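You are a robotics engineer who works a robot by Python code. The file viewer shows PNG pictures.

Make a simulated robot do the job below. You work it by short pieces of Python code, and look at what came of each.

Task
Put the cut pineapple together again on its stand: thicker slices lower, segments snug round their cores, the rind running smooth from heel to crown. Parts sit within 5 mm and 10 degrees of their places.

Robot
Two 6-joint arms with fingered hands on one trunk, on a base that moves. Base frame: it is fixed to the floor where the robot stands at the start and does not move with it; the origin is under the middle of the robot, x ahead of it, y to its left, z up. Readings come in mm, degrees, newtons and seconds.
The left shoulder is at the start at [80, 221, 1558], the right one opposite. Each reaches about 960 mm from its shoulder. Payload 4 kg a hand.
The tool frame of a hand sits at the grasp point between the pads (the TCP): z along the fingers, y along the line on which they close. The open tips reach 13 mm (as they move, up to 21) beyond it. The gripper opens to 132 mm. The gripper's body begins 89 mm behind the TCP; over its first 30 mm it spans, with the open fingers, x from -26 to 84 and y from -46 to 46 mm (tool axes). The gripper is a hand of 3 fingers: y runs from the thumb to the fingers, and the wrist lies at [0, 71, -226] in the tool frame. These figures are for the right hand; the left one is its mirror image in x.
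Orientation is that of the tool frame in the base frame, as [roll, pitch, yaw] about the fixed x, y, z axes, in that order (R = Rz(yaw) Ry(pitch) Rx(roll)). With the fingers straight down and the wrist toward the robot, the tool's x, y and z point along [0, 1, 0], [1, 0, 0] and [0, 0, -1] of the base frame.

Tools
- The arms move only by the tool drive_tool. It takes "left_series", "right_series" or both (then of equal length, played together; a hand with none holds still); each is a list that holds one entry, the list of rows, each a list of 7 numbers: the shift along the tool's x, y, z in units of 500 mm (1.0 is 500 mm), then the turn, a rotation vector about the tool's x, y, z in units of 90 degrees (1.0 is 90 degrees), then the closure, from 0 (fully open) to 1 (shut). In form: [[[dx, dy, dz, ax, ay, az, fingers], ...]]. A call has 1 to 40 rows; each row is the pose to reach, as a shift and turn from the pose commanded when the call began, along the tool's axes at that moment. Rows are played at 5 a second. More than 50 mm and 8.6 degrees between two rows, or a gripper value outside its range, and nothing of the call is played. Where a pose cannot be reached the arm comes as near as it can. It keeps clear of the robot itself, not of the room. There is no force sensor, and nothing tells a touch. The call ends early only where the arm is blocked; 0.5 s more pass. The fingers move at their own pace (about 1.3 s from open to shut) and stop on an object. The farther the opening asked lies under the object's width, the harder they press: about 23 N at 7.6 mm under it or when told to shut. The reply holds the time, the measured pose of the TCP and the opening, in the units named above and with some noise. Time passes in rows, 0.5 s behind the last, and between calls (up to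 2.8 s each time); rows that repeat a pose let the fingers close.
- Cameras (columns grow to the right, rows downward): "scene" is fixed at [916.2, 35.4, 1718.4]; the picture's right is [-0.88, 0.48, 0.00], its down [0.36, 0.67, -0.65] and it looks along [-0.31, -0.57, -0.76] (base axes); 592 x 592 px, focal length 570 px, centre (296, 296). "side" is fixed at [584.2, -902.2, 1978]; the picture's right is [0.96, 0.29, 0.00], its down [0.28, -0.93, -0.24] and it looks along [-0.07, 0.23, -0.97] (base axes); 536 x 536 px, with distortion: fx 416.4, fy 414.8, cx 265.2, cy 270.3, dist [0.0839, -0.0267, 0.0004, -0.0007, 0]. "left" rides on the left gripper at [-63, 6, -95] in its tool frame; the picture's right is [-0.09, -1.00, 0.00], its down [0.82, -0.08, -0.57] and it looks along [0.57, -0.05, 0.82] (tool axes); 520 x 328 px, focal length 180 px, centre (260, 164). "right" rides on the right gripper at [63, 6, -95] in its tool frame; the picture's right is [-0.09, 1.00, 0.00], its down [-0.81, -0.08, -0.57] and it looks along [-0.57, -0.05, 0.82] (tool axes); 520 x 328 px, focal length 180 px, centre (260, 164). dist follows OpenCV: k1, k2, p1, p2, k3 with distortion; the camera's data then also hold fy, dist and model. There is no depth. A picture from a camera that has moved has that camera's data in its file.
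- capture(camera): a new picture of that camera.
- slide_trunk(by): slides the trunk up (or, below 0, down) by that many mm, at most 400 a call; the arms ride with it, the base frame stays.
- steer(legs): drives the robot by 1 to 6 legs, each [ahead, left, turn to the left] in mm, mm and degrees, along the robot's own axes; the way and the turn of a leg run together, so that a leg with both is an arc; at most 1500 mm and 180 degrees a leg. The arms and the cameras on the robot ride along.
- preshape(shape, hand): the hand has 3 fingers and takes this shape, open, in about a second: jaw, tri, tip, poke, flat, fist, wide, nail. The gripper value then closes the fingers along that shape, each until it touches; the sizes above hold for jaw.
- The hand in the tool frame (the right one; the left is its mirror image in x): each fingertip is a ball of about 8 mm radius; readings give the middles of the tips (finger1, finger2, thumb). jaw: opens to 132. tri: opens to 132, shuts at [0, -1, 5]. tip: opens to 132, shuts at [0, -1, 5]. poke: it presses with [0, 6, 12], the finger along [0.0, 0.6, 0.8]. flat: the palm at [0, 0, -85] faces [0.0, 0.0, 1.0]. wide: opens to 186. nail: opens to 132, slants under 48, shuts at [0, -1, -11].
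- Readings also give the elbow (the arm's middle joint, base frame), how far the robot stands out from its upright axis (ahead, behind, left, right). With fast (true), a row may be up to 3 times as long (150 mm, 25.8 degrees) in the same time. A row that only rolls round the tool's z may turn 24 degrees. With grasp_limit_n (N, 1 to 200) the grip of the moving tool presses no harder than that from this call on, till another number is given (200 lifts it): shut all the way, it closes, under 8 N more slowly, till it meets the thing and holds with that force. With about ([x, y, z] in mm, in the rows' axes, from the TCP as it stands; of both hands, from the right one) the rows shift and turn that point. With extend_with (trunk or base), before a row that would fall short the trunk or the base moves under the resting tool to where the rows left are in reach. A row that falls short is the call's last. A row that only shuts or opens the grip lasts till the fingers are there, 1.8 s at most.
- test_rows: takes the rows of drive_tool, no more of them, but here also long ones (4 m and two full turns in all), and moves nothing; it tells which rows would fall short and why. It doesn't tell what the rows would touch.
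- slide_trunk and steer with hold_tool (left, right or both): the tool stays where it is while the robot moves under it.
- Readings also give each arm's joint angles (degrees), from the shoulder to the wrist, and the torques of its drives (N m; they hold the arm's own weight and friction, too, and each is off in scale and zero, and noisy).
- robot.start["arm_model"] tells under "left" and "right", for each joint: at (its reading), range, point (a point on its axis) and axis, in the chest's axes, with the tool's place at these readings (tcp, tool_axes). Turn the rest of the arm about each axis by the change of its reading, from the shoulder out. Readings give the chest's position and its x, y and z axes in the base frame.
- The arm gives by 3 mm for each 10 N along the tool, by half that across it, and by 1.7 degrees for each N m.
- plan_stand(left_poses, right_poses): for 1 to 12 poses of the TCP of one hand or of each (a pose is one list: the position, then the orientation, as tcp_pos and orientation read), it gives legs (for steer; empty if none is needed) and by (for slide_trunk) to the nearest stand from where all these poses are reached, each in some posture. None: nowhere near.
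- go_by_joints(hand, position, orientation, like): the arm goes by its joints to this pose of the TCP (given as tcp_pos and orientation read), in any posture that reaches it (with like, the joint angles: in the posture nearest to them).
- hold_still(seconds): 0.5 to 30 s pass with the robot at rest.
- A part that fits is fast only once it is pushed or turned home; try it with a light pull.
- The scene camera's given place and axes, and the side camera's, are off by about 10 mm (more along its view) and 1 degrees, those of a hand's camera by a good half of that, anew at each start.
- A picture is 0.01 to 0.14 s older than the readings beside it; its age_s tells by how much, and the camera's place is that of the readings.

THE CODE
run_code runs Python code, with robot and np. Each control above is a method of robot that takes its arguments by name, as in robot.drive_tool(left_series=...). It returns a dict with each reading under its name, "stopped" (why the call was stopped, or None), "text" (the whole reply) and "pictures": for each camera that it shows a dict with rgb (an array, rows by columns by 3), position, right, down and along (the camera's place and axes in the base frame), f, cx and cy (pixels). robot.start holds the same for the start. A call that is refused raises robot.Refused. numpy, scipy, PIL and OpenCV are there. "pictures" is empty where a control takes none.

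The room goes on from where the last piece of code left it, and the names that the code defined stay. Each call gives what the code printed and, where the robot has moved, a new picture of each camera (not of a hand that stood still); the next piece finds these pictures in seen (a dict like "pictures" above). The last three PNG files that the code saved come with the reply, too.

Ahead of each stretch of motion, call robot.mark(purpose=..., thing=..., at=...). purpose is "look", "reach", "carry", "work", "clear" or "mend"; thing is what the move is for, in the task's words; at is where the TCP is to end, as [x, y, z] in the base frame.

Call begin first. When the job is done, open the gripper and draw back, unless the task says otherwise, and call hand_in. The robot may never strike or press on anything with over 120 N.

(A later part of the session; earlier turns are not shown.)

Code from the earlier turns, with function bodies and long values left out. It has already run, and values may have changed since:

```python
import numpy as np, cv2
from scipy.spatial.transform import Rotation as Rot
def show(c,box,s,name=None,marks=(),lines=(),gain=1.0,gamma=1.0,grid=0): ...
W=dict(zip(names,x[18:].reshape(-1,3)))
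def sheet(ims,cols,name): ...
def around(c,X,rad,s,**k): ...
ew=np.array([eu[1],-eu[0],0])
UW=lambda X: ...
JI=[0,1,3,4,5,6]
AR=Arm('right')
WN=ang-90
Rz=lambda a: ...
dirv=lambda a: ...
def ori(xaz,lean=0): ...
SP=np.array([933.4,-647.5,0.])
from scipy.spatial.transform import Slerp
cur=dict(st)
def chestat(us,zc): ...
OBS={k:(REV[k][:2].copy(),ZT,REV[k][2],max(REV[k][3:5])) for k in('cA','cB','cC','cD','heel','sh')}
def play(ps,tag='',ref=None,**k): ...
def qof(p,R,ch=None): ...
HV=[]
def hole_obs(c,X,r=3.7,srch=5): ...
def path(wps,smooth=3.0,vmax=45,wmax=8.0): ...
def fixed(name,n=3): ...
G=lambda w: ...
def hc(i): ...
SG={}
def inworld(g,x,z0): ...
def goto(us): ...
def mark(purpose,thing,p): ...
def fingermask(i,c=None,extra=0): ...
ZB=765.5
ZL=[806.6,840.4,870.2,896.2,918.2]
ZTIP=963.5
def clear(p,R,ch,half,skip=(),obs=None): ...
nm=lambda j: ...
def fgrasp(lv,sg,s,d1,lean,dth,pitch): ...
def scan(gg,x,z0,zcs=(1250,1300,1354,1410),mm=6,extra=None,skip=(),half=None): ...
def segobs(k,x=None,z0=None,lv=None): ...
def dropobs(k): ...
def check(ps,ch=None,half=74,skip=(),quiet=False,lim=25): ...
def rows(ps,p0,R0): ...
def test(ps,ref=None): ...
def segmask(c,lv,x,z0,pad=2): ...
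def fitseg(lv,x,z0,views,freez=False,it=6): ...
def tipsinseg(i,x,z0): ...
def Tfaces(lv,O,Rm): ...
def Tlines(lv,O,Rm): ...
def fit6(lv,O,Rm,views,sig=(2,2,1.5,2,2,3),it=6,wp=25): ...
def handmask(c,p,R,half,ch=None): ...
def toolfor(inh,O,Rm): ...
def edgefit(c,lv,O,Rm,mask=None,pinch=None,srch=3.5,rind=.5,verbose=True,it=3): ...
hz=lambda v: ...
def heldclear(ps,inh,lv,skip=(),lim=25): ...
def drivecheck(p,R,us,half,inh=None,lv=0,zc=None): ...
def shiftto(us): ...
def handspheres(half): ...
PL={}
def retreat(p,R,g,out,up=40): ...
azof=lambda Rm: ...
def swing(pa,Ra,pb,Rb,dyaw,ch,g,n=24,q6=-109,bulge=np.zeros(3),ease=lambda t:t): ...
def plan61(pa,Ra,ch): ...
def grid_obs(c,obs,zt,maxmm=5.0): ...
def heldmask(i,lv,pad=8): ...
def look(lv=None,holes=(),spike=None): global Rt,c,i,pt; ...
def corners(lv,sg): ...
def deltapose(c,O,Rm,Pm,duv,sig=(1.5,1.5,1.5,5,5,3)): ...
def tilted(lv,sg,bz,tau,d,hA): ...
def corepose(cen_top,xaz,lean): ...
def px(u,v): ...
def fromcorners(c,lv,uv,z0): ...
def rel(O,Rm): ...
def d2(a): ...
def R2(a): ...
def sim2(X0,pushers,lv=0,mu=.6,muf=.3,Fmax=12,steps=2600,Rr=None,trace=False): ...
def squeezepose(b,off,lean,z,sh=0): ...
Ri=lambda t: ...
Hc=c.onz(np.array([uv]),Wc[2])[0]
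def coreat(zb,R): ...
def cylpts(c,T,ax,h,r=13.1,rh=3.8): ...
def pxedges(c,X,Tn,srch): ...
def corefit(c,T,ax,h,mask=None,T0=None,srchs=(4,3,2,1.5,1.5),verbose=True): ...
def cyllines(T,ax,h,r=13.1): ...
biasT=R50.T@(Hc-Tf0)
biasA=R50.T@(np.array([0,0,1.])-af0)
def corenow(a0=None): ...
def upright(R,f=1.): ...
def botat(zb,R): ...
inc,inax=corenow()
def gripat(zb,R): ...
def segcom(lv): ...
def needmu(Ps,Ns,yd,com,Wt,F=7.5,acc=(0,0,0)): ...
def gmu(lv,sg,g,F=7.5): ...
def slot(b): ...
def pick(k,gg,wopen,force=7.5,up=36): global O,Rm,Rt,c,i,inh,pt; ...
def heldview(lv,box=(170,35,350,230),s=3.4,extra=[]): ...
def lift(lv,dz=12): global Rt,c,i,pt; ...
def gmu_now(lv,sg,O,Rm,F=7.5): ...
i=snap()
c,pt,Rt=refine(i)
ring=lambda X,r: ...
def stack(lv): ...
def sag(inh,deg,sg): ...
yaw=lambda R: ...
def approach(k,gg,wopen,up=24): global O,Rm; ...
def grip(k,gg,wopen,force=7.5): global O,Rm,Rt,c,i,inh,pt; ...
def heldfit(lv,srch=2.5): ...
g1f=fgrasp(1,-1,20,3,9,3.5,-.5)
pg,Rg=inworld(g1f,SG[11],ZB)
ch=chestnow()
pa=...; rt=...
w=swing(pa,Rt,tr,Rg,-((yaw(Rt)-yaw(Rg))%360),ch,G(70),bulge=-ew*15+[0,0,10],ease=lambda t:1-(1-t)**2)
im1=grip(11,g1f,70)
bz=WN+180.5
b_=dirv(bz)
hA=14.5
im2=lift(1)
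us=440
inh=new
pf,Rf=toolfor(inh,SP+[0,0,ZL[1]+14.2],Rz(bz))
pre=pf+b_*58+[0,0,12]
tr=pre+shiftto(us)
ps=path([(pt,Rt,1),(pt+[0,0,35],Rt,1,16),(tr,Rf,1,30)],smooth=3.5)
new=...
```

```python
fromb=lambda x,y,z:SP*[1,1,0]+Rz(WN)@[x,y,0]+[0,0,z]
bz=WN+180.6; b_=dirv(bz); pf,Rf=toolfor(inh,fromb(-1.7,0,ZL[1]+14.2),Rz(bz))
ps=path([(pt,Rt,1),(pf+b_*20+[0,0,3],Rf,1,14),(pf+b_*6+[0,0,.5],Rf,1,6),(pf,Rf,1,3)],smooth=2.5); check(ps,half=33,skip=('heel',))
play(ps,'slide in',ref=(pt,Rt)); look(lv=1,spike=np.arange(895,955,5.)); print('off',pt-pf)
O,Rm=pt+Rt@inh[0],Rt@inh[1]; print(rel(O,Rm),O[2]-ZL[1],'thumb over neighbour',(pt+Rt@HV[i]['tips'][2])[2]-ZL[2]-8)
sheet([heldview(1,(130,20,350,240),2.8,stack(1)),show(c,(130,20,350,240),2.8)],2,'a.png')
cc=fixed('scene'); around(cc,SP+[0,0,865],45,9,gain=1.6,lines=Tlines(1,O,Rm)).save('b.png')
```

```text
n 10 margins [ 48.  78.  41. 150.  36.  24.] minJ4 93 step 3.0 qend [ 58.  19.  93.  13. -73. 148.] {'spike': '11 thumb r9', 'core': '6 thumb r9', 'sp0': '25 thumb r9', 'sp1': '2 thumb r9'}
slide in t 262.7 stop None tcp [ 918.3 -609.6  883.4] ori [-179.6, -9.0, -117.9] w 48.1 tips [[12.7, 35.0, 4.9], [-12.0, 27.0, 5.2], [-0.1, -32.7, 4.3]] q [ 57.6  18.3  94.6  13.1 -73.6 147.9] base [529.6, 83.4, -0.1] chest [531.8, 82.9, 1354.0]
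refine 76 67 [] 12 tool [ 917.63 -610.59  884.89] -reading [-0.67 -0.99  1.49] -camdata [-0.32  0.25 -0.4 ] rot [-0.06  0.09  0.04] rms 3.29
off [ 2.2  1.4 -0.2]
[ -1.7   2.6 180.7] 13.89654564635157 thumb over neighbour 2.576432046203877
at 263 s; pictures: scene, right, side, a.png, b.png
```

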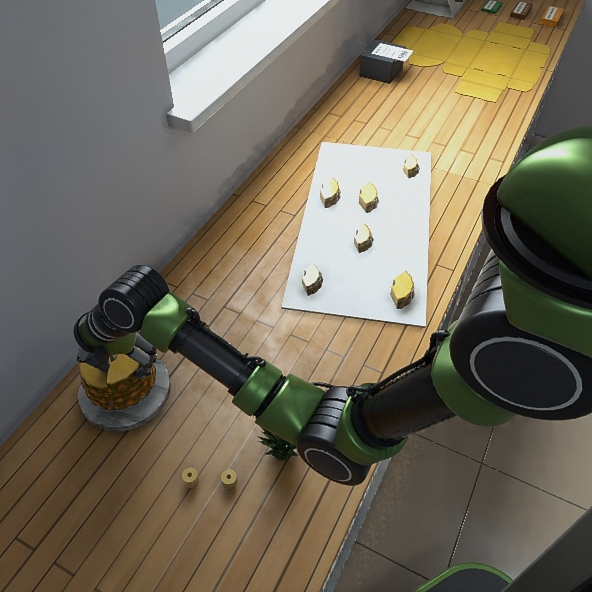

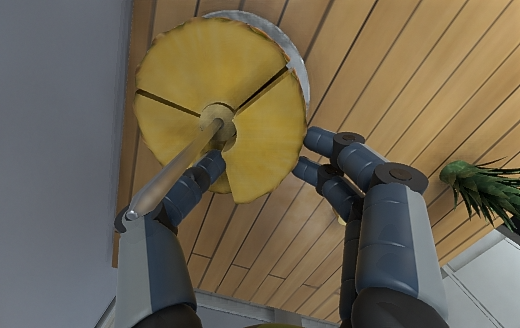

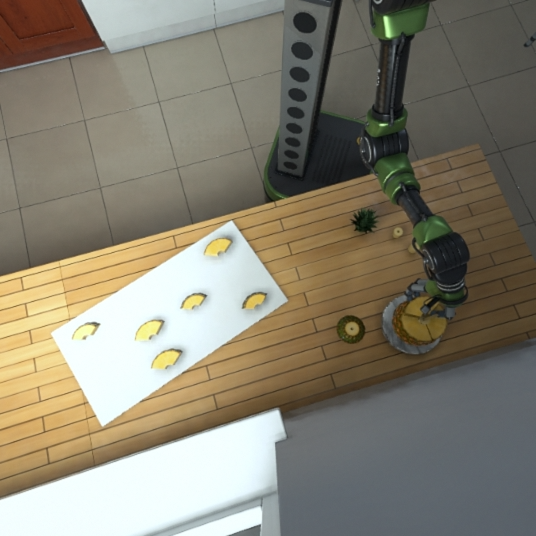

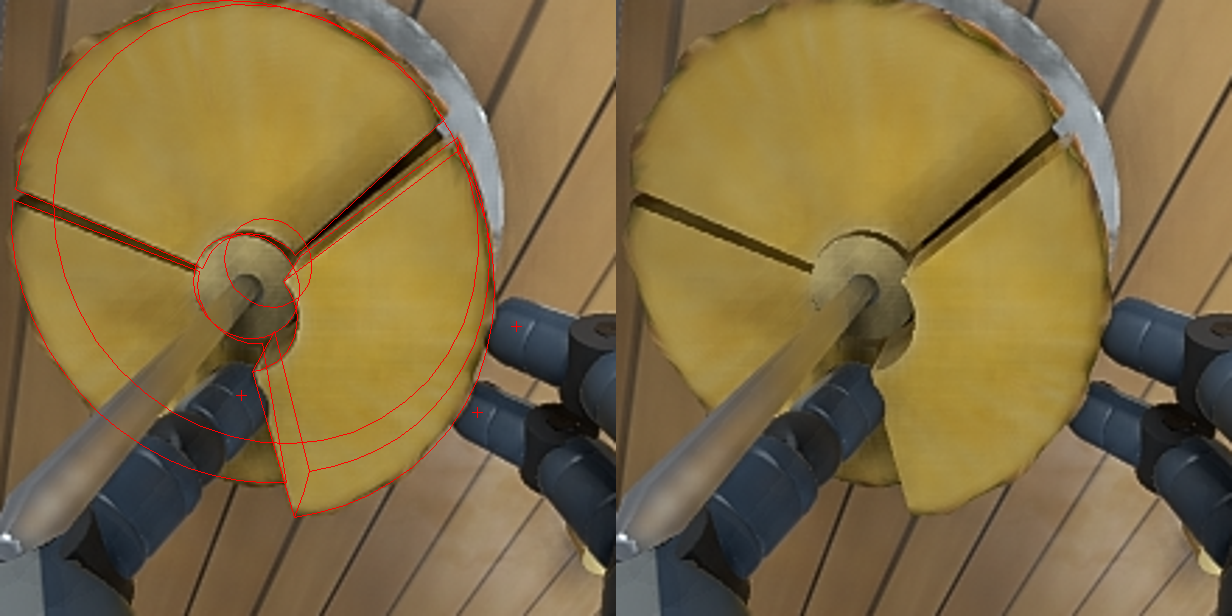

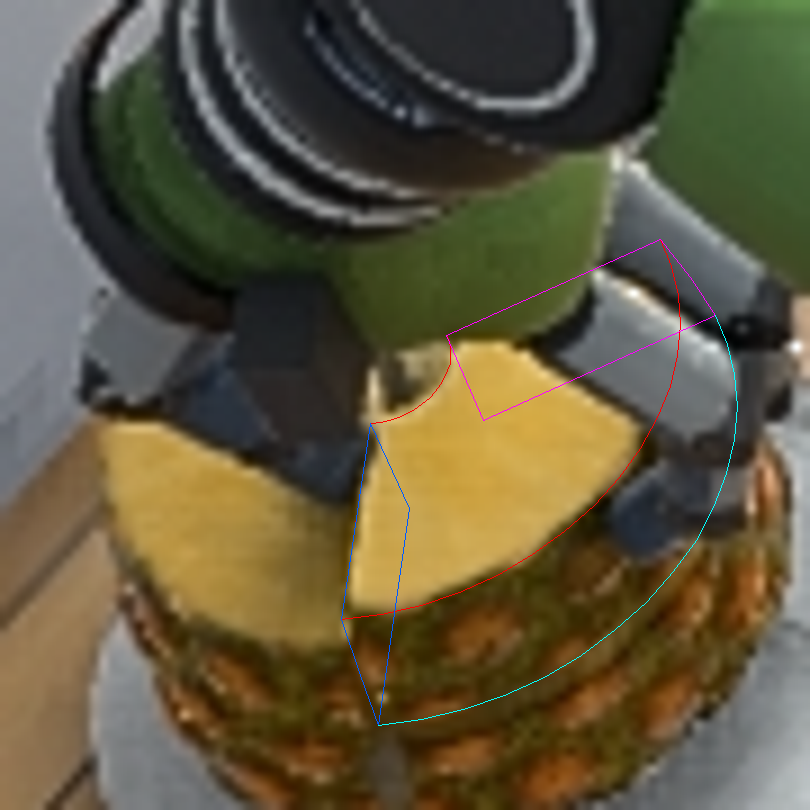

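```python
p1=pf+[0,0,.4]
play([((pt+p1)/2,Rf,1),(p1,Rf,1)],'centre',ref=(pt,Rt)); look(lv=1,spike=np.arange(895,955,5.)); print('off',pt-p1)
O,Rm=pt+Rt@inh[0],Rt@inh[1]; r_=rel(O,Rm); th=(pt+Rt@HV[i]['tips'][2])[2]-ZL[2]-8; print(r_,O[2]-ZL[1],'thumb over neighbour',th)
im0=heldview(1,(130,20,350,240),2.8,stack(1))
if abs(r_[1])<1.2 and -3<r_[0]<-.5 and th>2.2:
    play([(pt,Rt,G(61))],'open',ref=(pt,Rt)); look(spike=np.arange(895,955,5.)); fm=fingermask(i)
    PL[1,2]=(O*[1,1,0]+[0,0,ZL[1]],Rz(bz))
    for j in(0,1,2):
        PL[1,j]=edgefit(c,1,*PL[1,j],mask=fm,srch=2.5); print(rel(*PL[1,j]))
sheet([im0,show(c,(130,20,350,240),2.8,lines=stack(1)[3:])],2,'a.png'); show(c,(130,20,350,240),3.5).save('b.png')
```

```text
centre t 263.5 stop None tcp [ 915.2 -612.2  884.9] ori [-179.6, -9.0, -118.0] w 48.5 tips [[11.9, 33.7, 4.8], [-12.0, 27.0, 5.2], [-0.1, -33.9, 4.2]] q [ 58.   18.3  94.6  13.4 -73.7 147.5] base [529.6, 83.4, -0.1] chest [531.8, 82.8, 1354.0]
refine 77 69 [] 12 tool [ 914.62 -612.64  885.33] -reading [-0.58 -0.44  0.43] -camdata [ 0.17 -0.33 -0.14] rot [-0.02  0.09  0.04] rms 1.50
off [-0.9 -0.7 -0.2]
[ -1.7  -1.1 180.6] 14.374006232980491 thumb over neighbour 3.165752900496841
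open t 264.7 stop None tcp [ 915.2 -612.   885.3] ori [-179.6, -9.0, -118.0] w 60.7 tips [[12.3, 39.0, 5.0], [-12.2, 38.1, 4.8], [-0.3, -38.9, 4.5]] q [ 58.   18.3  94.6  13.4 -73.7 147.6] base [529.6, 83.4, -0.1] chest [531.7, 83.0, 1354.0]
refine 78 79 [] 12 tool [ 914.55 -612.48  885.68] -reading [-0.65 -0.48  0.38] -camdata [ 0.11 -0.34 -0.17] rot [0.   0.08 0.04] rms 1.46
 edgefit O [ 929.3 -644.9  840.4] az -114.4 squeeze 0.0% n [40, 14, 37] rms [0.14, 0.37, 0.6]
[ -2.3  -1.3 301.9]
 edgefit O [ 931.2 -644.7  840.4] az 4.0 squeeze 0.0% n [40, 11, 26] rms [0.15, 0.56, 0.74]
[-1.4  0.4 60.3]
 edgefit O [ 930.1 -646.1  840.4] az 125.3 squeeze 0.0% n [40, 14, 37] rms [0.15, 0.21, 0.53]
[ -0.9  -1.3 181.5]
at 265 s; pictures: scene, right, side, a.png, b.png
```

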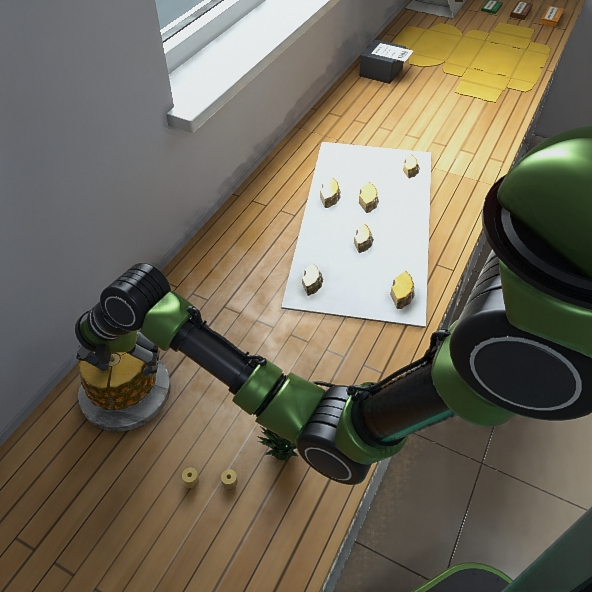

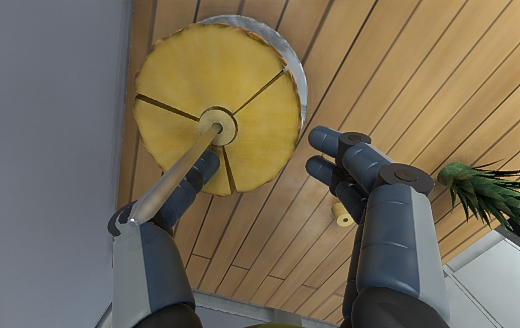

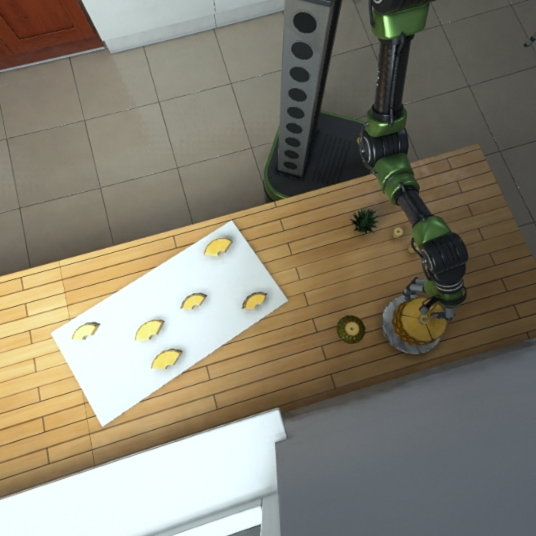

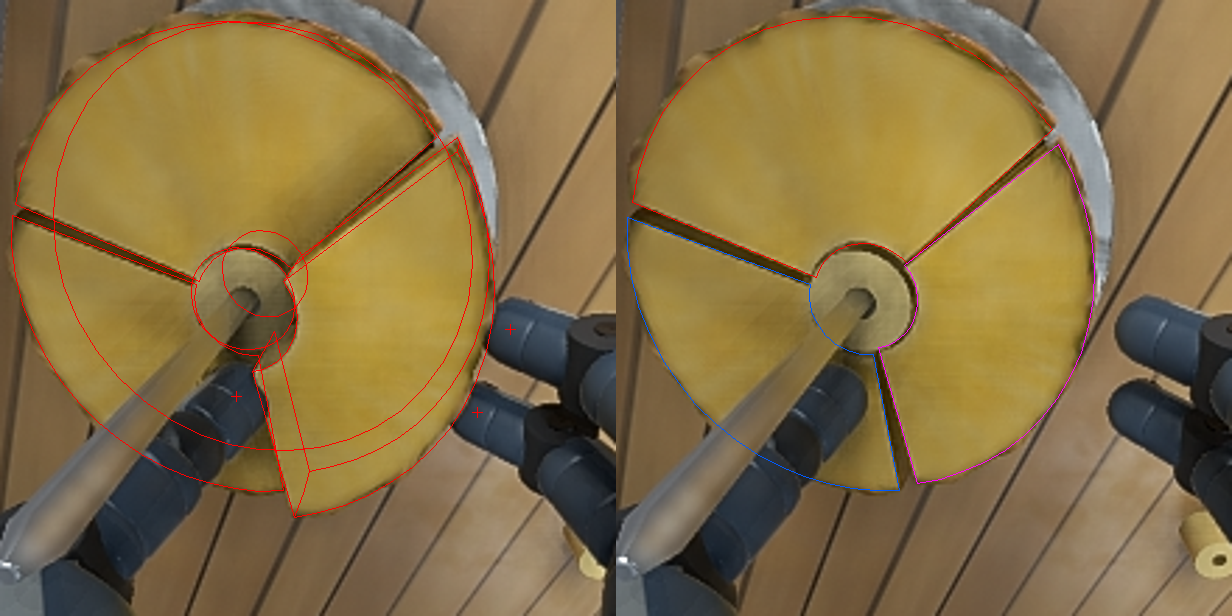

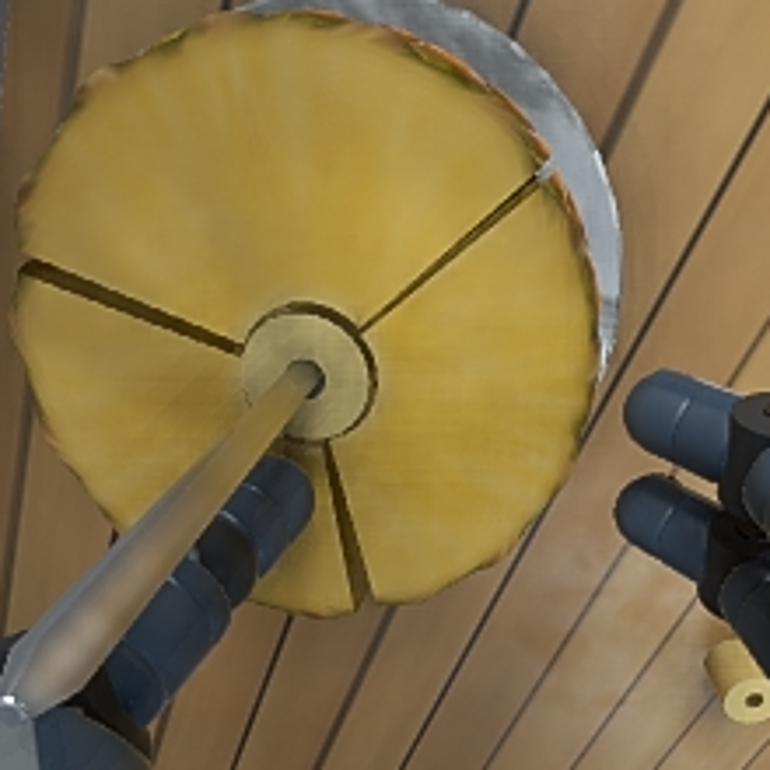

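```python
for k in('sp0','sp1','sp2','core'): dropobs(k)
OBS['ring1']=(SP[:2].copy(),ZL[1],ZL[2],62)
def corepose0(top,xaz): R=ori(xaz,0); return np.array(top)-1.7*R[:,1]-[0,0,4.5],R
pc,Rc=corepose0(W['cC'],-118); hov=pc+[0,0,30]; sl_=Slerp([0,1],Rot.from_matrix([Rt,Rc])); dv=hz(pc-pt)
wps=[(pt,Rt,G(61)),(pt+dv*14+[0,0,12],Rt,G(61),12),(pt+dv*85+[0,0,8],Ri(.5),G(61),30),(hov+[0,0,18],Rc,G(44),36),(hov,Rc,G(44),14)]
ps=path(wps,smooth=2.5); check(ps,half=39,lim=30)
if test(ps,ref=(pt,Rt)):
    mark('reach','core of the third slice',pc)
    play(ps,'to core',ref=(pt,Rt)); look(holes=['cC','cD'])
    uv=hole_obs(c,W['cC']); Wc=c.onz(np.array([uv]),W['cC'][2])[0]; print('core seen at',Wc,W['cC'])
    hcore=26.; show(c,(170,40,350,220),4,lines=cyllines(Wc,np.array([0,0,1.]),hcore),marks=list(pt+HV[i]['tips']@Rt.T)).save('a.png')
```

```text
n 12 margins [ 50.  59.  32. 150.  36.  13.] minJ4 94 step 4.0 qend [ 49.  -7. 113.  14. -69. 159.] {'cC': '25 finger r11', 'cD': '22 finger r11', 'spike': '12 thumb r0', 'ring1': '5 thumb r0'}
 test: every row is in reach | max step 32.9 mm 1.6 deg
to core t 268.4 stop None tcp [ 889.9 -419.9  811.1] ori [-179.8, -0.1, -118.0] w 46.3 tips [[12.3, 30.0, 5.6], [-12.6, 29.5, 4.4], [-0.2, -32.4, 4.0]] q [ 49.2  -7.  113.3  14.6 -68.6 158.1] base [529.6, 83.4, -0.1] chest [531.0, 85.2, 1354.7]
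refine 79 68 ['cC'] 0 tool [ 889.45 -421.12  811.46] -reading [-0.45 -1.22  0.36] -camdata [ 0.67 -0.38 -0.24] rot [-0.02 -0.01  0.03] rms 0.53
core seen at [ 887.6 -419.8  786.7] [ 887.7 -419.9  786.7]
at 268 s; pictures: scene, right, side, a.png
```

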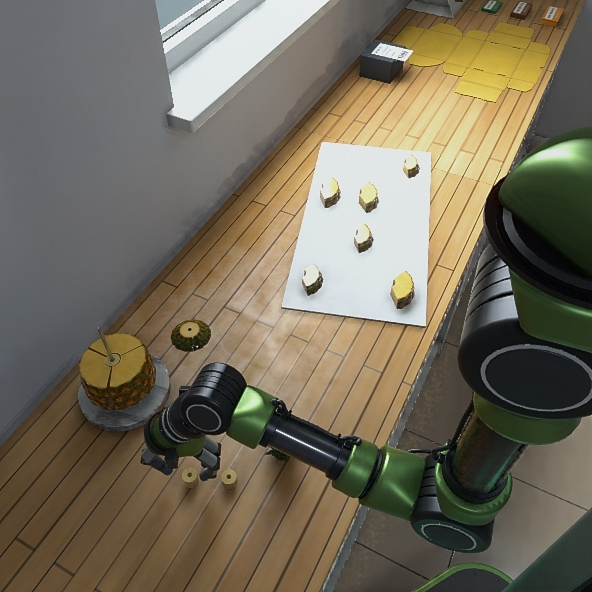

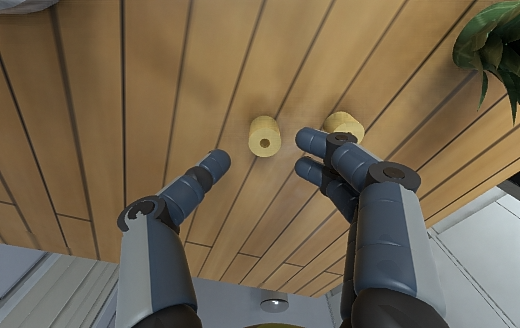

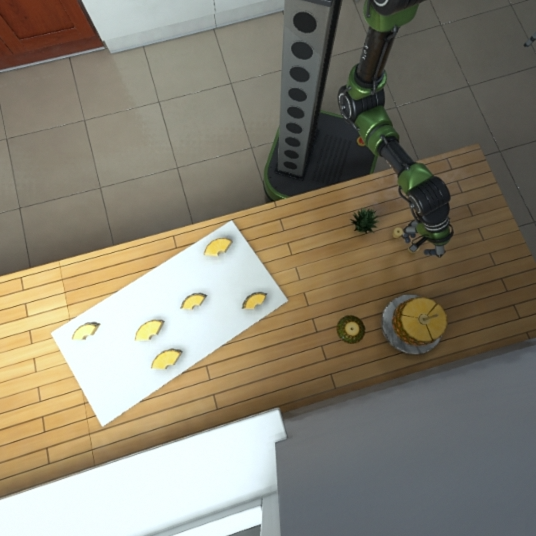

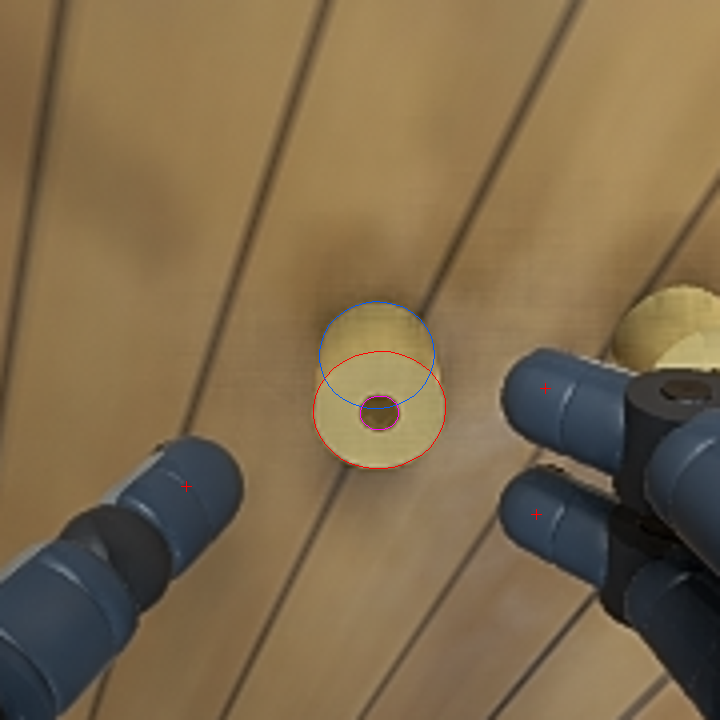

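```python
def gripcore(key,Wc,xaz):
    global pc,Rc,inc,inax,biasT,biasA,Hc
    pc,Rc=corepose0(Wc,xaz)
    ps=path([(pt,Rt,G(44)),(pc+[0,0,14],Rc,G(44),14),(pc,Rc,G(44),8)],smooth=2)
    play(ps+[(pc,Rc,G(44)),(pc,Rc,1),(pc,Rc,1),(pc,Rc,1)],'grip',ref=(pt,Rt),grasp_limit_n=6); look(); print('off',pt-pc)
    Hc=c.onz(np.array([hole_obs(c,Wc)]),Wc[2])[0]; print(Hc,Wc,'tips',(pt+HV[i]['tips']@Rt.T-Hc).round(1).tolist())
    Tf0,af0=corefit(c,Hc,np.array([0,0,1.]),hcore,mask=fingermask(i)); biasT=Rt.T@(Hc-Tf0); biasA=Rt.T@(np.array([0,0,1.])-af0)
    inc=Rt.T@(Hc-pt); inax=Rt.T@np.array([0,0,1.]); dropobs(key)
    return show(c,(225,105,310,190),6,lines=cyllines(Hc,np.array([0,0,1.]),hcore))
def tospike(lv,name):
    global inc,inax
    R=Rt.copy(); ph=botat(ZTIP+5,R); mark('carry',name,botat(ZL[lv],R)); dv=hz(ph-pt)
    ps=path([(pt,Rt,1),(pt+[0,0,32],Rt,1,15),(ph-dv*75+[0,0,14],R,1,40),(ph+[0,0,12],R,1,25),(ph,R,1,8)],smooth=3); check(ps,half=18,lim=30)
    if not test(ps,ref=(pt,Rt)): return
    play(ps,'carry',ref=(pt,Rt)); look(spike=np.arange(ZL[lv]+8,945,4.)); print('off',pt-ph); inc,inax=corenow()
    L=cyllines(pt+Rt@inc,Rt@inax,hcore)+[np.array([SP+[0,0,ZL[lv]],SP+[0,0,ZTIP]])]
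    return show(c,(215,60,315,190),4.5,lines=L),around(fixed('scene'),SP+[0,0,975],24,10,gain=1.6,lines=L)
im0=gripcore('cC',Wc,-118)
if cur['right_gripper_width']>12: sheet([im0,*tospike(2,'core of the third slice')],3,'a.png')
```

```text
grip t 271.8 stop None tcp [ 889.5 -419.9  784. ] ori [-179.9, 0.0, -118.0] w 19.6 tips [[12.0, 17.0, 5.2], [-11.7, 17.2, 5.0], [-0.1, -17.4, 2.3]] q [ 49.2  -7.5 108.9  15.1 -64.  156.8] base [529.6, 83.4, -0.1] chest [530.9, 85.3, 1354.7]
refine 80 61 [] 0 tool [ 889.43 -421.04  782.91] -reading [-0.07 -1.14 -1.09] -camdata [0.39 0.69 0.34] rot [-0.06  0.03 -0.01] rms 0.41
off [ 0.3 -0.4  0.7]
[ 887.2 -419.4  786.7] [ 887.6 -419.8  786.7] tips [[-18.4, -4.2, -9.0], [-7.5, 16.8, -8.8], [17.6, -9.7, -6.0]]
 corefit top [ 886.9 -419.9  787.6] axis deg [-1.6  0.3] n [30, 12, 10, 4, 0] rms px 0.19
 n 16 margins [ 46.  59.  33. 143.  22.  14.] minJ4 89 step 5.0 qend [ 61.  34.  89.  21. -87. 153.] {'table': '12 finger r0', 'cD': '21 finger r0', 'spike': '20 finger r15'}
 test: every row is in reach | max step 39.3 mm 0.0 deg
carry t 276.0 stop None tcp [ 933.9 -646.6  990.7] ori [-180.0, -0.1, -118.0] w 20.3 tips [[12.7, 15.9, 4.5], [-11.7, 17.2, 5.0], [-0.1, -17.4, 2.3]] q [ 61.4  33.1  90.2  20.8 -88.2 152.7] base [529.6, 83.4, -0.1] chest [532.2, 84.0, 1354.9]
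refine 81 84 [] 17 tool [ 934.65 -647.72  990.69] -reading [ 0.75 -1.12 -0.01] -camdata [ 0.15 -0.08 -0.42] rot [-0.   -0.03 -0.06] rms 2.44
off [ 0.8  0.  -0.1]
 core top [  1.   -0.5 995.2] bottom [  0.4  -0.4 969.2] axis deg [ 1.3 -0.2] moved in hand [ 0.4 -0.4 -0.7]
at 276 s; pictures: scene, right, side, a.png
```

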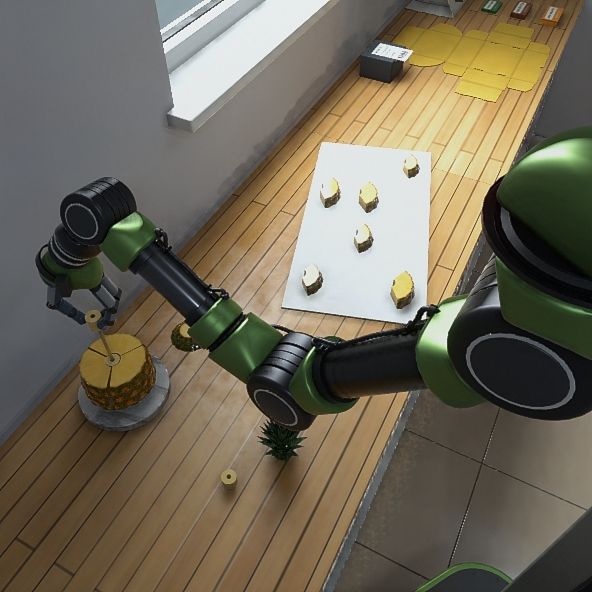

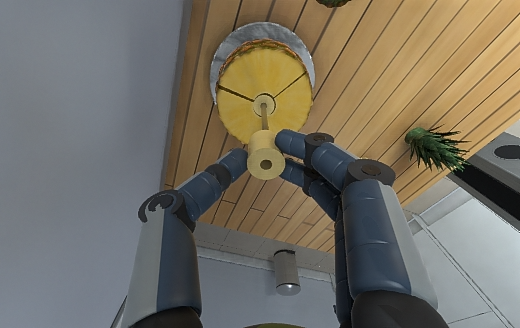

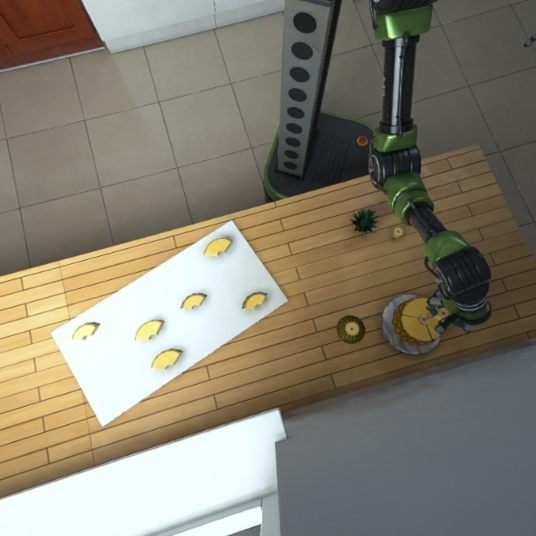

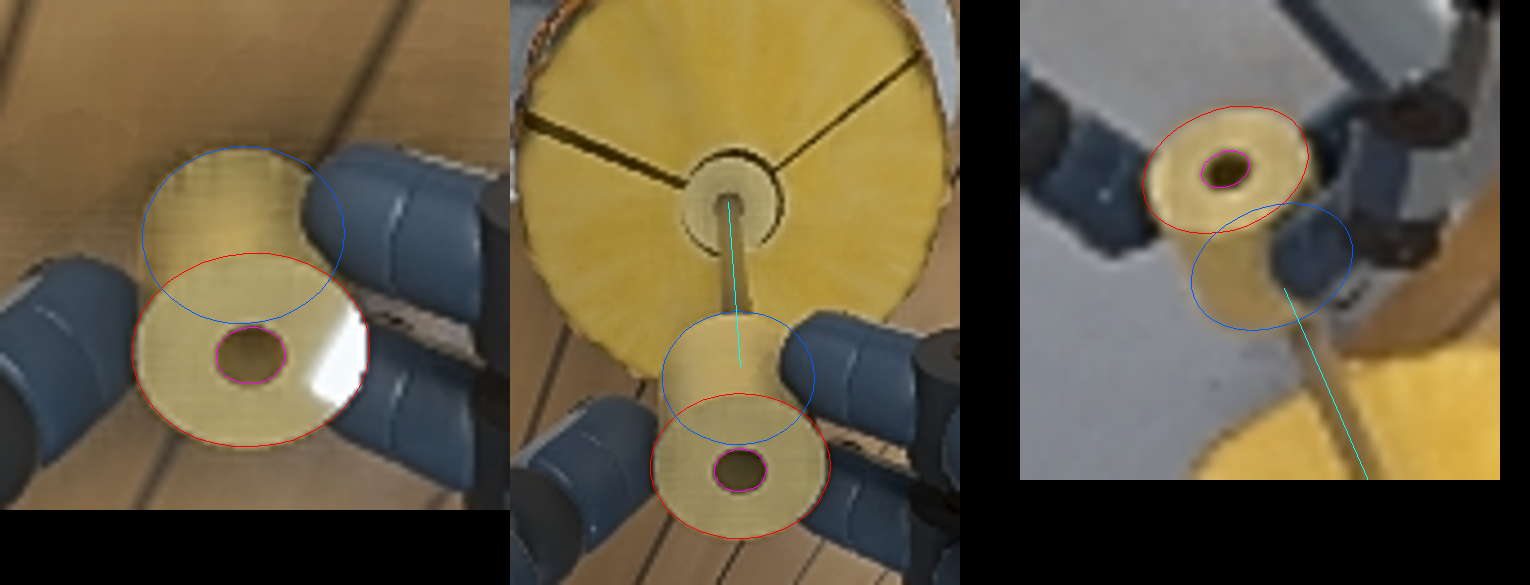

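```python
def threaddown(lv):
    R=Rt.copy()
    ps=path([(pt,Rt,1),(botat(ZTIP-2,R),R,1,4),(botat(ZTIP-16,R),R,1,5),(botat(ZL[lv]+20,R),R,1,14),(botat(ZL[lv]+7,R),R,1,8),(botat(ZL[lv]+.5,R),R,1,4)],smooth=2); check(ps,half=18)
    play(ps,'slide',ref=(pt,Rt)); look(spike=np.arange(ZL[lv+1]+10,955,4.)); print('off',pt-ps[-1][0],'top',pt+Rt@inc-SP,ZL[lv+1])
    L=cyllines(SP+[0,0,ZL[lv+1]],np.array([0,0,1.]),hcore)
    sheet([show(c,(215,80,315,210),4.5,lines=L),around(fixed('scene'),SP+[0,0,ZL[lv]+10],29,10,gain=1.6,lines=L)],2,'a.png')
threaddown(2)
OBS['core']=(SP[:2].copy(),ZL[2],ZL[3],13.2)
for nm_,g,sg,b in(('br',fgrasp(2,-1,22.5,6,0,14,9),-1,300),('br',fgrasp(2,-1,22.5,12,0,14,9),-1,300),('br',fgrasp(2,-1,22.5,10,4,14,8),-1,300),('bl',fgrasp(2,1,22.5,10,0,14,9),1,60),('fr',fgrasp(2,-1,19,3,0,4,1),-1,180)):
    print(nm_,gmu(2,sg,g),'w %.1f'%g[2]); print('  place',scan(g,slot(b),ZL[2]+(14 if nm_=='fr' else 0),zcs=(1355,1385,1415,1450),extra=np.array([0,0,25])))
    for k in({'br':(7,8),'bl':(0,),'fr':(7,8)}[nm_]): print('  pick',k,scan(g,SG[k],ZB,zcs=(1355,1415)))
```

```text
n 15 margins [ 46.  91.  58. 143.  28.  19.] minJ4 81 step 2.0 qend [ 61.  28.  81.  21. -75. 148.] {'spike': '8 finger r5', 'ring1': '9 finger r14'}
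slide t 279.2 stop None tcp [ 933.  -645.6  892.5] ori [-179.9, -0.1, -118.0] w 20.3 tips [[12.7, 15.9, 4.5], [-11.7, 17.2, 5.0], [-0.1, -17.4, 2.3]] q [ 61.4  27.6  82.   21.5 -75.4 147.7] base [529.6, 83.4, -0.1] chest [532.1, 84.1, 1354.9]
refine 82 47 [] 13 tool [ 933.38 -646.79  892.66] -reading [ 0.38 -1.19  0.16] -camdata [-0.35 -1.34  0.75] rot [-0.05  0.04 -0.05] rms 3.02
off [-0.9  0.5  0.4] top [ -0.3   0.4 897.1] 896.2
br (0.48046875, [np.float64(5.4), np.float64(6.9), np.float64(14.0)]) w 45.2
  place 
  pick 7 1355 L -525..25(28@-350) wall 261 spike 682 | 1415 L -525..25(35@-300) wall 261 spike 682
  pick 8 1355 L -500..100(31@-250) wall 168 spike 636 | 1415 L -500..50(39@-225) wall 168 spike 636
br (0.48046875, [np.float64(5.8), np.float64(7.4), np.float64(14.0)]) w 42.7
  place 1355 L 125..125(6@125) wall 47 spike 14 | 1385 L 175..175(7@175) wall 49 spike 14 | 1415 L 225..250(8@225) wall 51 spike 14 | 1450 L 325..400(7@350) wall 52 spike 14
  pick 7 1355 L -450..25(28@-300) wall 267 spike 681 | 1415 L -475..25(36@-275) wall 267 spike 681
  pick 8 1355 L -425..125(32@-200) wall 173 spike 636 | 1415 L -450..50(36@-175) wall 173 spike 636
br (0.48046875, [np.float64(5.9), np.float64(8.9), np.float64(14.0)]) w 43.7
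  place 1355 L 100..125(7@125) wall 52 spike 14 | 1385 L 150..175(9@150) wall 53 spike 14 | 1415 L 175..225(9@200) wall 55 spike 14 | 1450 L 275..350(8@300) wall 58 spike 14
  pick 7 1355 L -475..25(31@-300) wall 271 spike 678 | 1415 L -475..25(39@-275) wall 271 spike 678
  pick 8 1355 L -450..150(34@-200) wall 178 spike 631 | 1415 L -450..75(39@-200) wall 178 spike 631
bl (0.48046875, [np.float64(7.2), np.float64(5.7), np.float64(14.0)]) w 43.5
  place 1355 R 700..700(6@700) wall 46 spike 14 | 1385 R 650..650(7@650) wall 47 spike 14 | 1415 R 600..600(7@600) wall 49 spike 14 | 1450 R 475..475(6@475) wall 50 spike 14
  pick 0 1355 R -650..-75(30@-175) wall 444 spike 567 | 1355 L 50..100(14@75) wall 444 spike 567 | 1415 R -625..-75(37@-200) wall 444 spike 567 | 1415 L 50..100(14@75) wall 444 spike 567
fr (0.515625, [np.float64(4.6), np.float64(4.7), np.float64(4.0)]) w 47.0
  place 1355 L 275..800(28@525) wall 105 spike 12 | 1385 L 275..800(32@525) wall 105 spike 12 | 1415 L 250..800(34@525) wall 105 spike 12 | 1450 L 250..750(35@525) wall 105 spike 12
  pick 7 1355 L -575..-25(32@-350) wall 266 spike 691 | 1415 L -575..-25(40@-350) wall 266 spike 691
  pick 8 1355 L -550..100(35@-275) wall 175 spike 648 | 1415 L -575..50(41@-275) wall 175 spike 648
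at 279 s; pictures: scene, right, side, a.png
```

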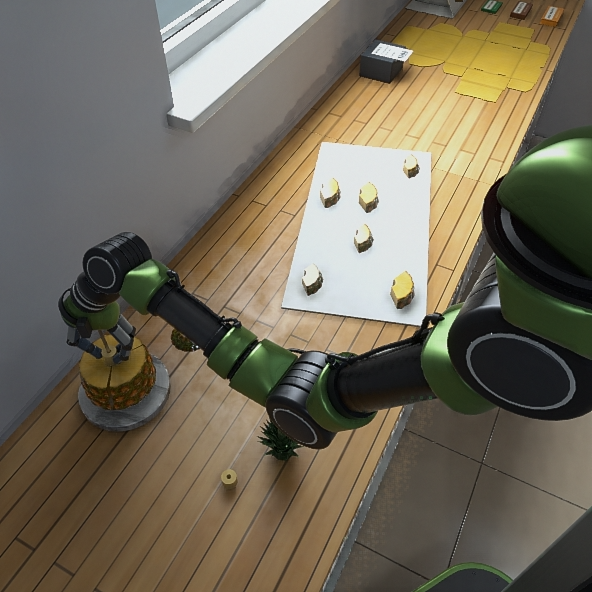

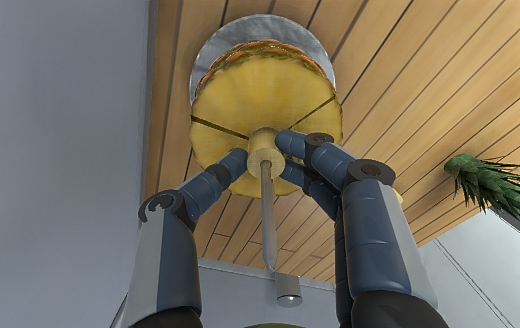

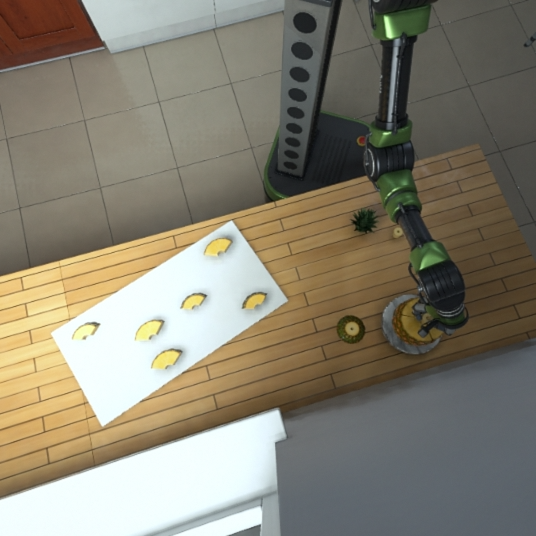

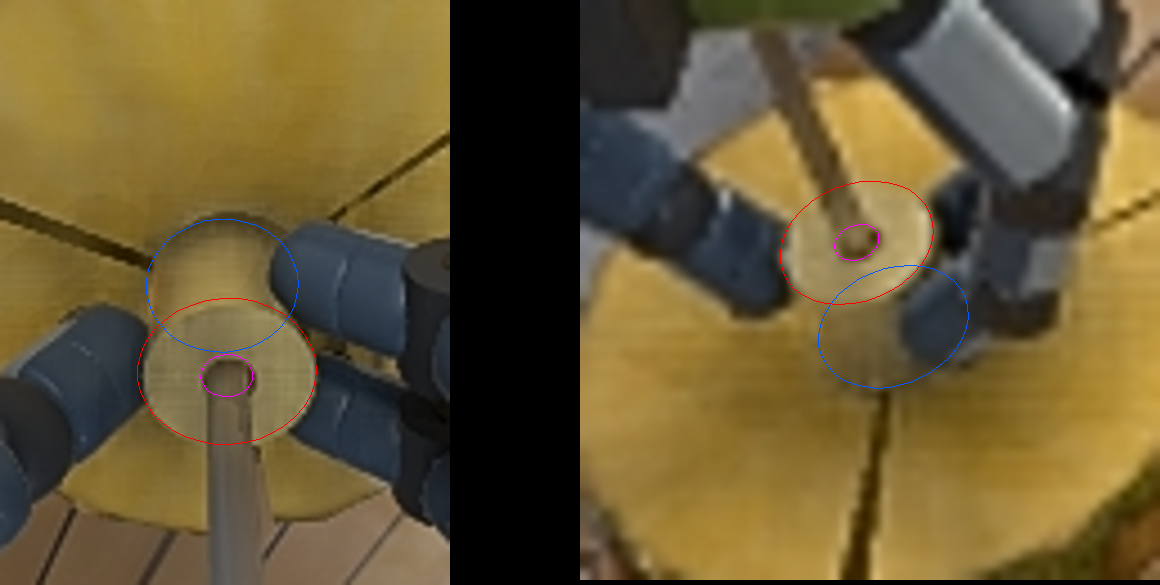

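```python
def bestst(g,x,z0,zc,us_):
    p,R=inworld(g,x,z0); b=(-99,0)
    for u in us_:
        m=99
        for dp in([0,0,0],[0,0,25]):
            q=qof(p+dp,R,chestat(u,zc))
            if q is None: m=-99; break
            k=AR.margin(q); k[2]=q[2]-20; m=min(m,k.min())
        b=max(b,(round(m,1),u))
    return b
for lv,dth in((2,15),(3,12)):
    for s in(22.5,):
        for d1 in(10,16,22):
            for lean in(0,5):
                for pitch in((9,12) if lv==2 else (12,15)):
                    g=fgrasp(lv,-1,s,d1,lean,dth,pitch); m,dep=gmu(lv,-1,g)
                    if min(dep[:2])>2.8: print(lv,s,d1,lean,pitch,'mu %.2f'%m,[float(d) for d in dep],[bestst(g,slot(300),ZL[lv],zc,range(50,420,20)) for zc in(1355,1400,1440)])
```

```text
2 22.5 10 0 9 mu 0.47 [6.6, 8.2, 15.0] [(np.float64(5.7), 150), (np.float64(6.8), 210), (np.float64(7.0), 310)]
2 22.5 10 0 12 mu 0.46 [3.3, 5.4, 15.0] [(np.float64(7.7), 130), (np.float64(9.9), 170), (np.float64(10.3), 250)]
2 22.5 10 5 9 mu 0.47 [5.6, 9.2, 15.0] [(np.float64(9.4), 110), (np.float64(11.3), 150), (np.float64(11.3), 230)]
2 22.5 16 0 9 mu 0.47 [7.0, 8.6, 15.0] [(np.float64(9.3), 130), (np.float64(9.8), 190), (np.float64(10.1), 270)]
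2 22.5 16 0 12 mu 0.45 [3.9, 6.0, 15.0] [(np.float64(11.4), 110), (np.float64(11.6), 170), (np.float64(11.9), 230)]
2 22.5 16 5 9 mu 0.47 [6.0, 9.6, 15.0] [(np.float64(13.2), 90), (np.float64(13.0), 150), (np.float64(14.0), 210)]
2 22.5 22 0 9 mu 0.47 [7.4, 9.0, 15.0] [(np.float64(11.4), 110), (np.float64(13.1), 170), (np.float64(12.6), 250)]
2 22.5 22 0 12 mu 0.46 [4.4, 6.5, 15.0] [(np.float64(12.8), 110), (np.float64(13.2), 150), (np.float64(14.3), 230)]
2 22.5 22 5 9 mu 0.46 [6.4, 10.0, 15.0] [(np.float64(14.6), 90), (np.float64(16.7), 130), (np.float64(16.4), 190)]
2 22.5 22 5 12 mu 0.46 [3.4, 7.5, 15.0] [(np.float64(17.1), 70), (np.float64(16.6), 130), (np.float64(17.4), 170)]
3 22.5 10 0 12 mu 0.61 [3.5, 5.9, 12.0] [(np.float64(8.6), 90), (np.float64(9.0), 130), (np.float64(10.5), 190)]
3 22.5 16 0 12 mu 0.59 [4.0, 6.5, 12.0] [(np.float64(10.3), 90), (np.float64(11.9), 130), (np.float64(11.8), 190)]
3 22.5 16 5 12 mu 0.59 [3.0, 7.4, 12.0] [(np.float64(14.0), 50), (np.float64(15.2), 90), (np.float64(15.2), 150)]
3 22.5 22 0 12 mu 0.57 [4.4, 6.9, 12.0] [(np.float64(11.8), 90), (np.float64(13.3), 130), (np.float64(14.2), 170)]
3 22.5 22 5 12 mu 0.57 [3.5, 7.9, 12.0] [(np.float64(16.4), 50), (np.float64(17.5), 90), (np.float64(17.8), 130)]
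at 279 s; pictures: none, as the robot has not moved
```

```python
g2=fgrasp(2,-1,23,16,4,14,9.5); print(gmu(2,-1,g2),g2[2]); pg,Rg=inworld(g2,SG[8],ZB); print(pg,yaw(Rg))
print(scan(g2,SG[8],ZB,zcs=(1355,)),'||',scan(g2,slot(300),ZL[2],zcs=(1355,),extra=np.array([0,0,25])))
us=95; xd=hz(Rt[:,0]); sl_=Slerp([0,1],Rot.from_matrix([Rt,Rg])); tr=pg+[0,0,95]+shiftto(us); print(tr,UW(tr))
wps=[(pt,Rt,G(50)),(pt+xd*20+[0,0,12],Rt,G(50),12),(pt+xd*60+[0,0,14],Ri(.1),G(50),25),(tr,Rg,G(60),45)]
ps=[(pt,Rt,G(50))]+path(wps,smooth=2.5); check(ps,half=34,lim=35); drivecheck(tr,Rg,us,40)
check([(pg+[0,0,95],Rg),(pg,Rg)],chestat(us,1355),half=38,lim=35)
```

```text
(0.48046875, [np.float64(4.8), np.float64(8.1), np.float64(14.0)]) 40.55000000000247
[ 303.8 -940.   786.6] -117.77035887174533
1355 R -675..-675(6@-675) wall 174 spike 628 | 1355 L -400..150(33@-150) wall 174 spike 628 || 1355 L 75..150(11@100) wall 62 spike 14
[ 581.5 -754.4  881.6] [ 64.7 378.8]
 n 15 margins [ 13.  88.  66. 138.  28.  24.] minJ4 68 step 4.0 qend [ 94.  36.  68.  26. -87. 115.] {'spike': '18 palm r0', 'ring1': '10 finger r0', 'core': '11 finger r2'}
  drive {}
 n 2 margins [ 13.  88.  49. 137.  28.  57.] minJ4 51 step 17.0 qend [ 94.  36.  51.  27. -73. 107.] {'table': '7 thumb r1', 's7': '29 finger r1', 's8': '-1 finger r1'}
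at 279 s; pictures: none, as the robot has not moved
```

```python
wps[-1]=(tr,Rg,G(56),45); ps=[(pt,Rt,G(50))]+path(wps,smooth=2.5)
if test(ps,ref=(pt,Rt)):
    mark('reach','pineapple segment (third slice, first)',pg)
    play(ps,'away',ref=(pt,Rt)); goto(us); look()
    im=approach(8,g2,56,up=24)
    cc=fixed('scene'); L=cyllines(SP+[0,0,ZL[3]],np.array([0,0,1.]),hcore)
    sheet([im,around(cc,SP+[0,0,860],48,6,gain=1.5,lines=L)],2,'a.png')
```

```text
test: every row is in reach | max step 42.5 mm 1.2 deg
away t 283.7 stop None tcp [ 582.2 -753.9  880.4] ori [170.6, -3.9, -117.7] w 56.4 tips [[12.3, 36.2, 5.2], [-12.2, 36.9, 5.3], [-0.3, -36.9, 4.4]] q [ 94.9  35.3  68.4  26.7 -87.6 114.4] base [529.6, 83.4, -0.1] chest [530.7, 83.6, 1354.6]
steer t 286.7 stop None tcp [ 309.6 -933.3  879.7] ori [170.6, -3.9, -117.7] w 56.4 tips [[12.3, 36.2, 5.2], [-12.2, 36.9, 5.3], [-0.3, -36.9, 4.4]] q [ 94.9  35.2  68.5  26.6 -87.6 114.5] base [249.8, -97.0, 0.3] chest [255.2, -97.4, 1354.0]
refine 83 91 [] 0 tool [ 309.09 -934.94  880.48] -reading [-0.51 -1.64  0.78] -camdata [ 0.05  0.46 -0.06] rot [ 0.1   0.05 -0.12] rms 0.68
 n 6 margins [ 12.  88.  53. 137.  29.  58.] minJ4 55 step 4.0 qend [ 95.  36.  55.  27. -76. 109.] {'s8': '9 thumb r5'}
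over t 288.2 stop None tcp [ 302.4 -939.2  809.9] ori [170.6, -3.9, -117.7] w 56.4 tips [[12.3, 36.2, 5.2], [-12.2, 36.9, 5.3], [-0.3, -36.9, 4.4]] q [ 95.4  36.1  55.3  27.5 -76.8 108.4] base [249.9, -96.9, 0.3] chest [254.5, -98.4, 1355.1]
refine 84 31 [] 0 tool [ 302.46 -940.45  810.15] -reading [ 0.06 -1.25  0.25] -camdata [ 0.73 -0.53 -0.14] rot [ 0.04  0.03 -0.1 ] rms 0.91
 off [-1.3 -0.5 -0.4]
 edgefit O [ 314.8 -973.   765.5] az 135.9 squeeze 0.0% n [34, 14, 37] rms [0.2, 0.36, 0.84]
 was [ 314.7 -973.9  135.6]
at 288 s; pictures: scene, right, left, side, a.png
```

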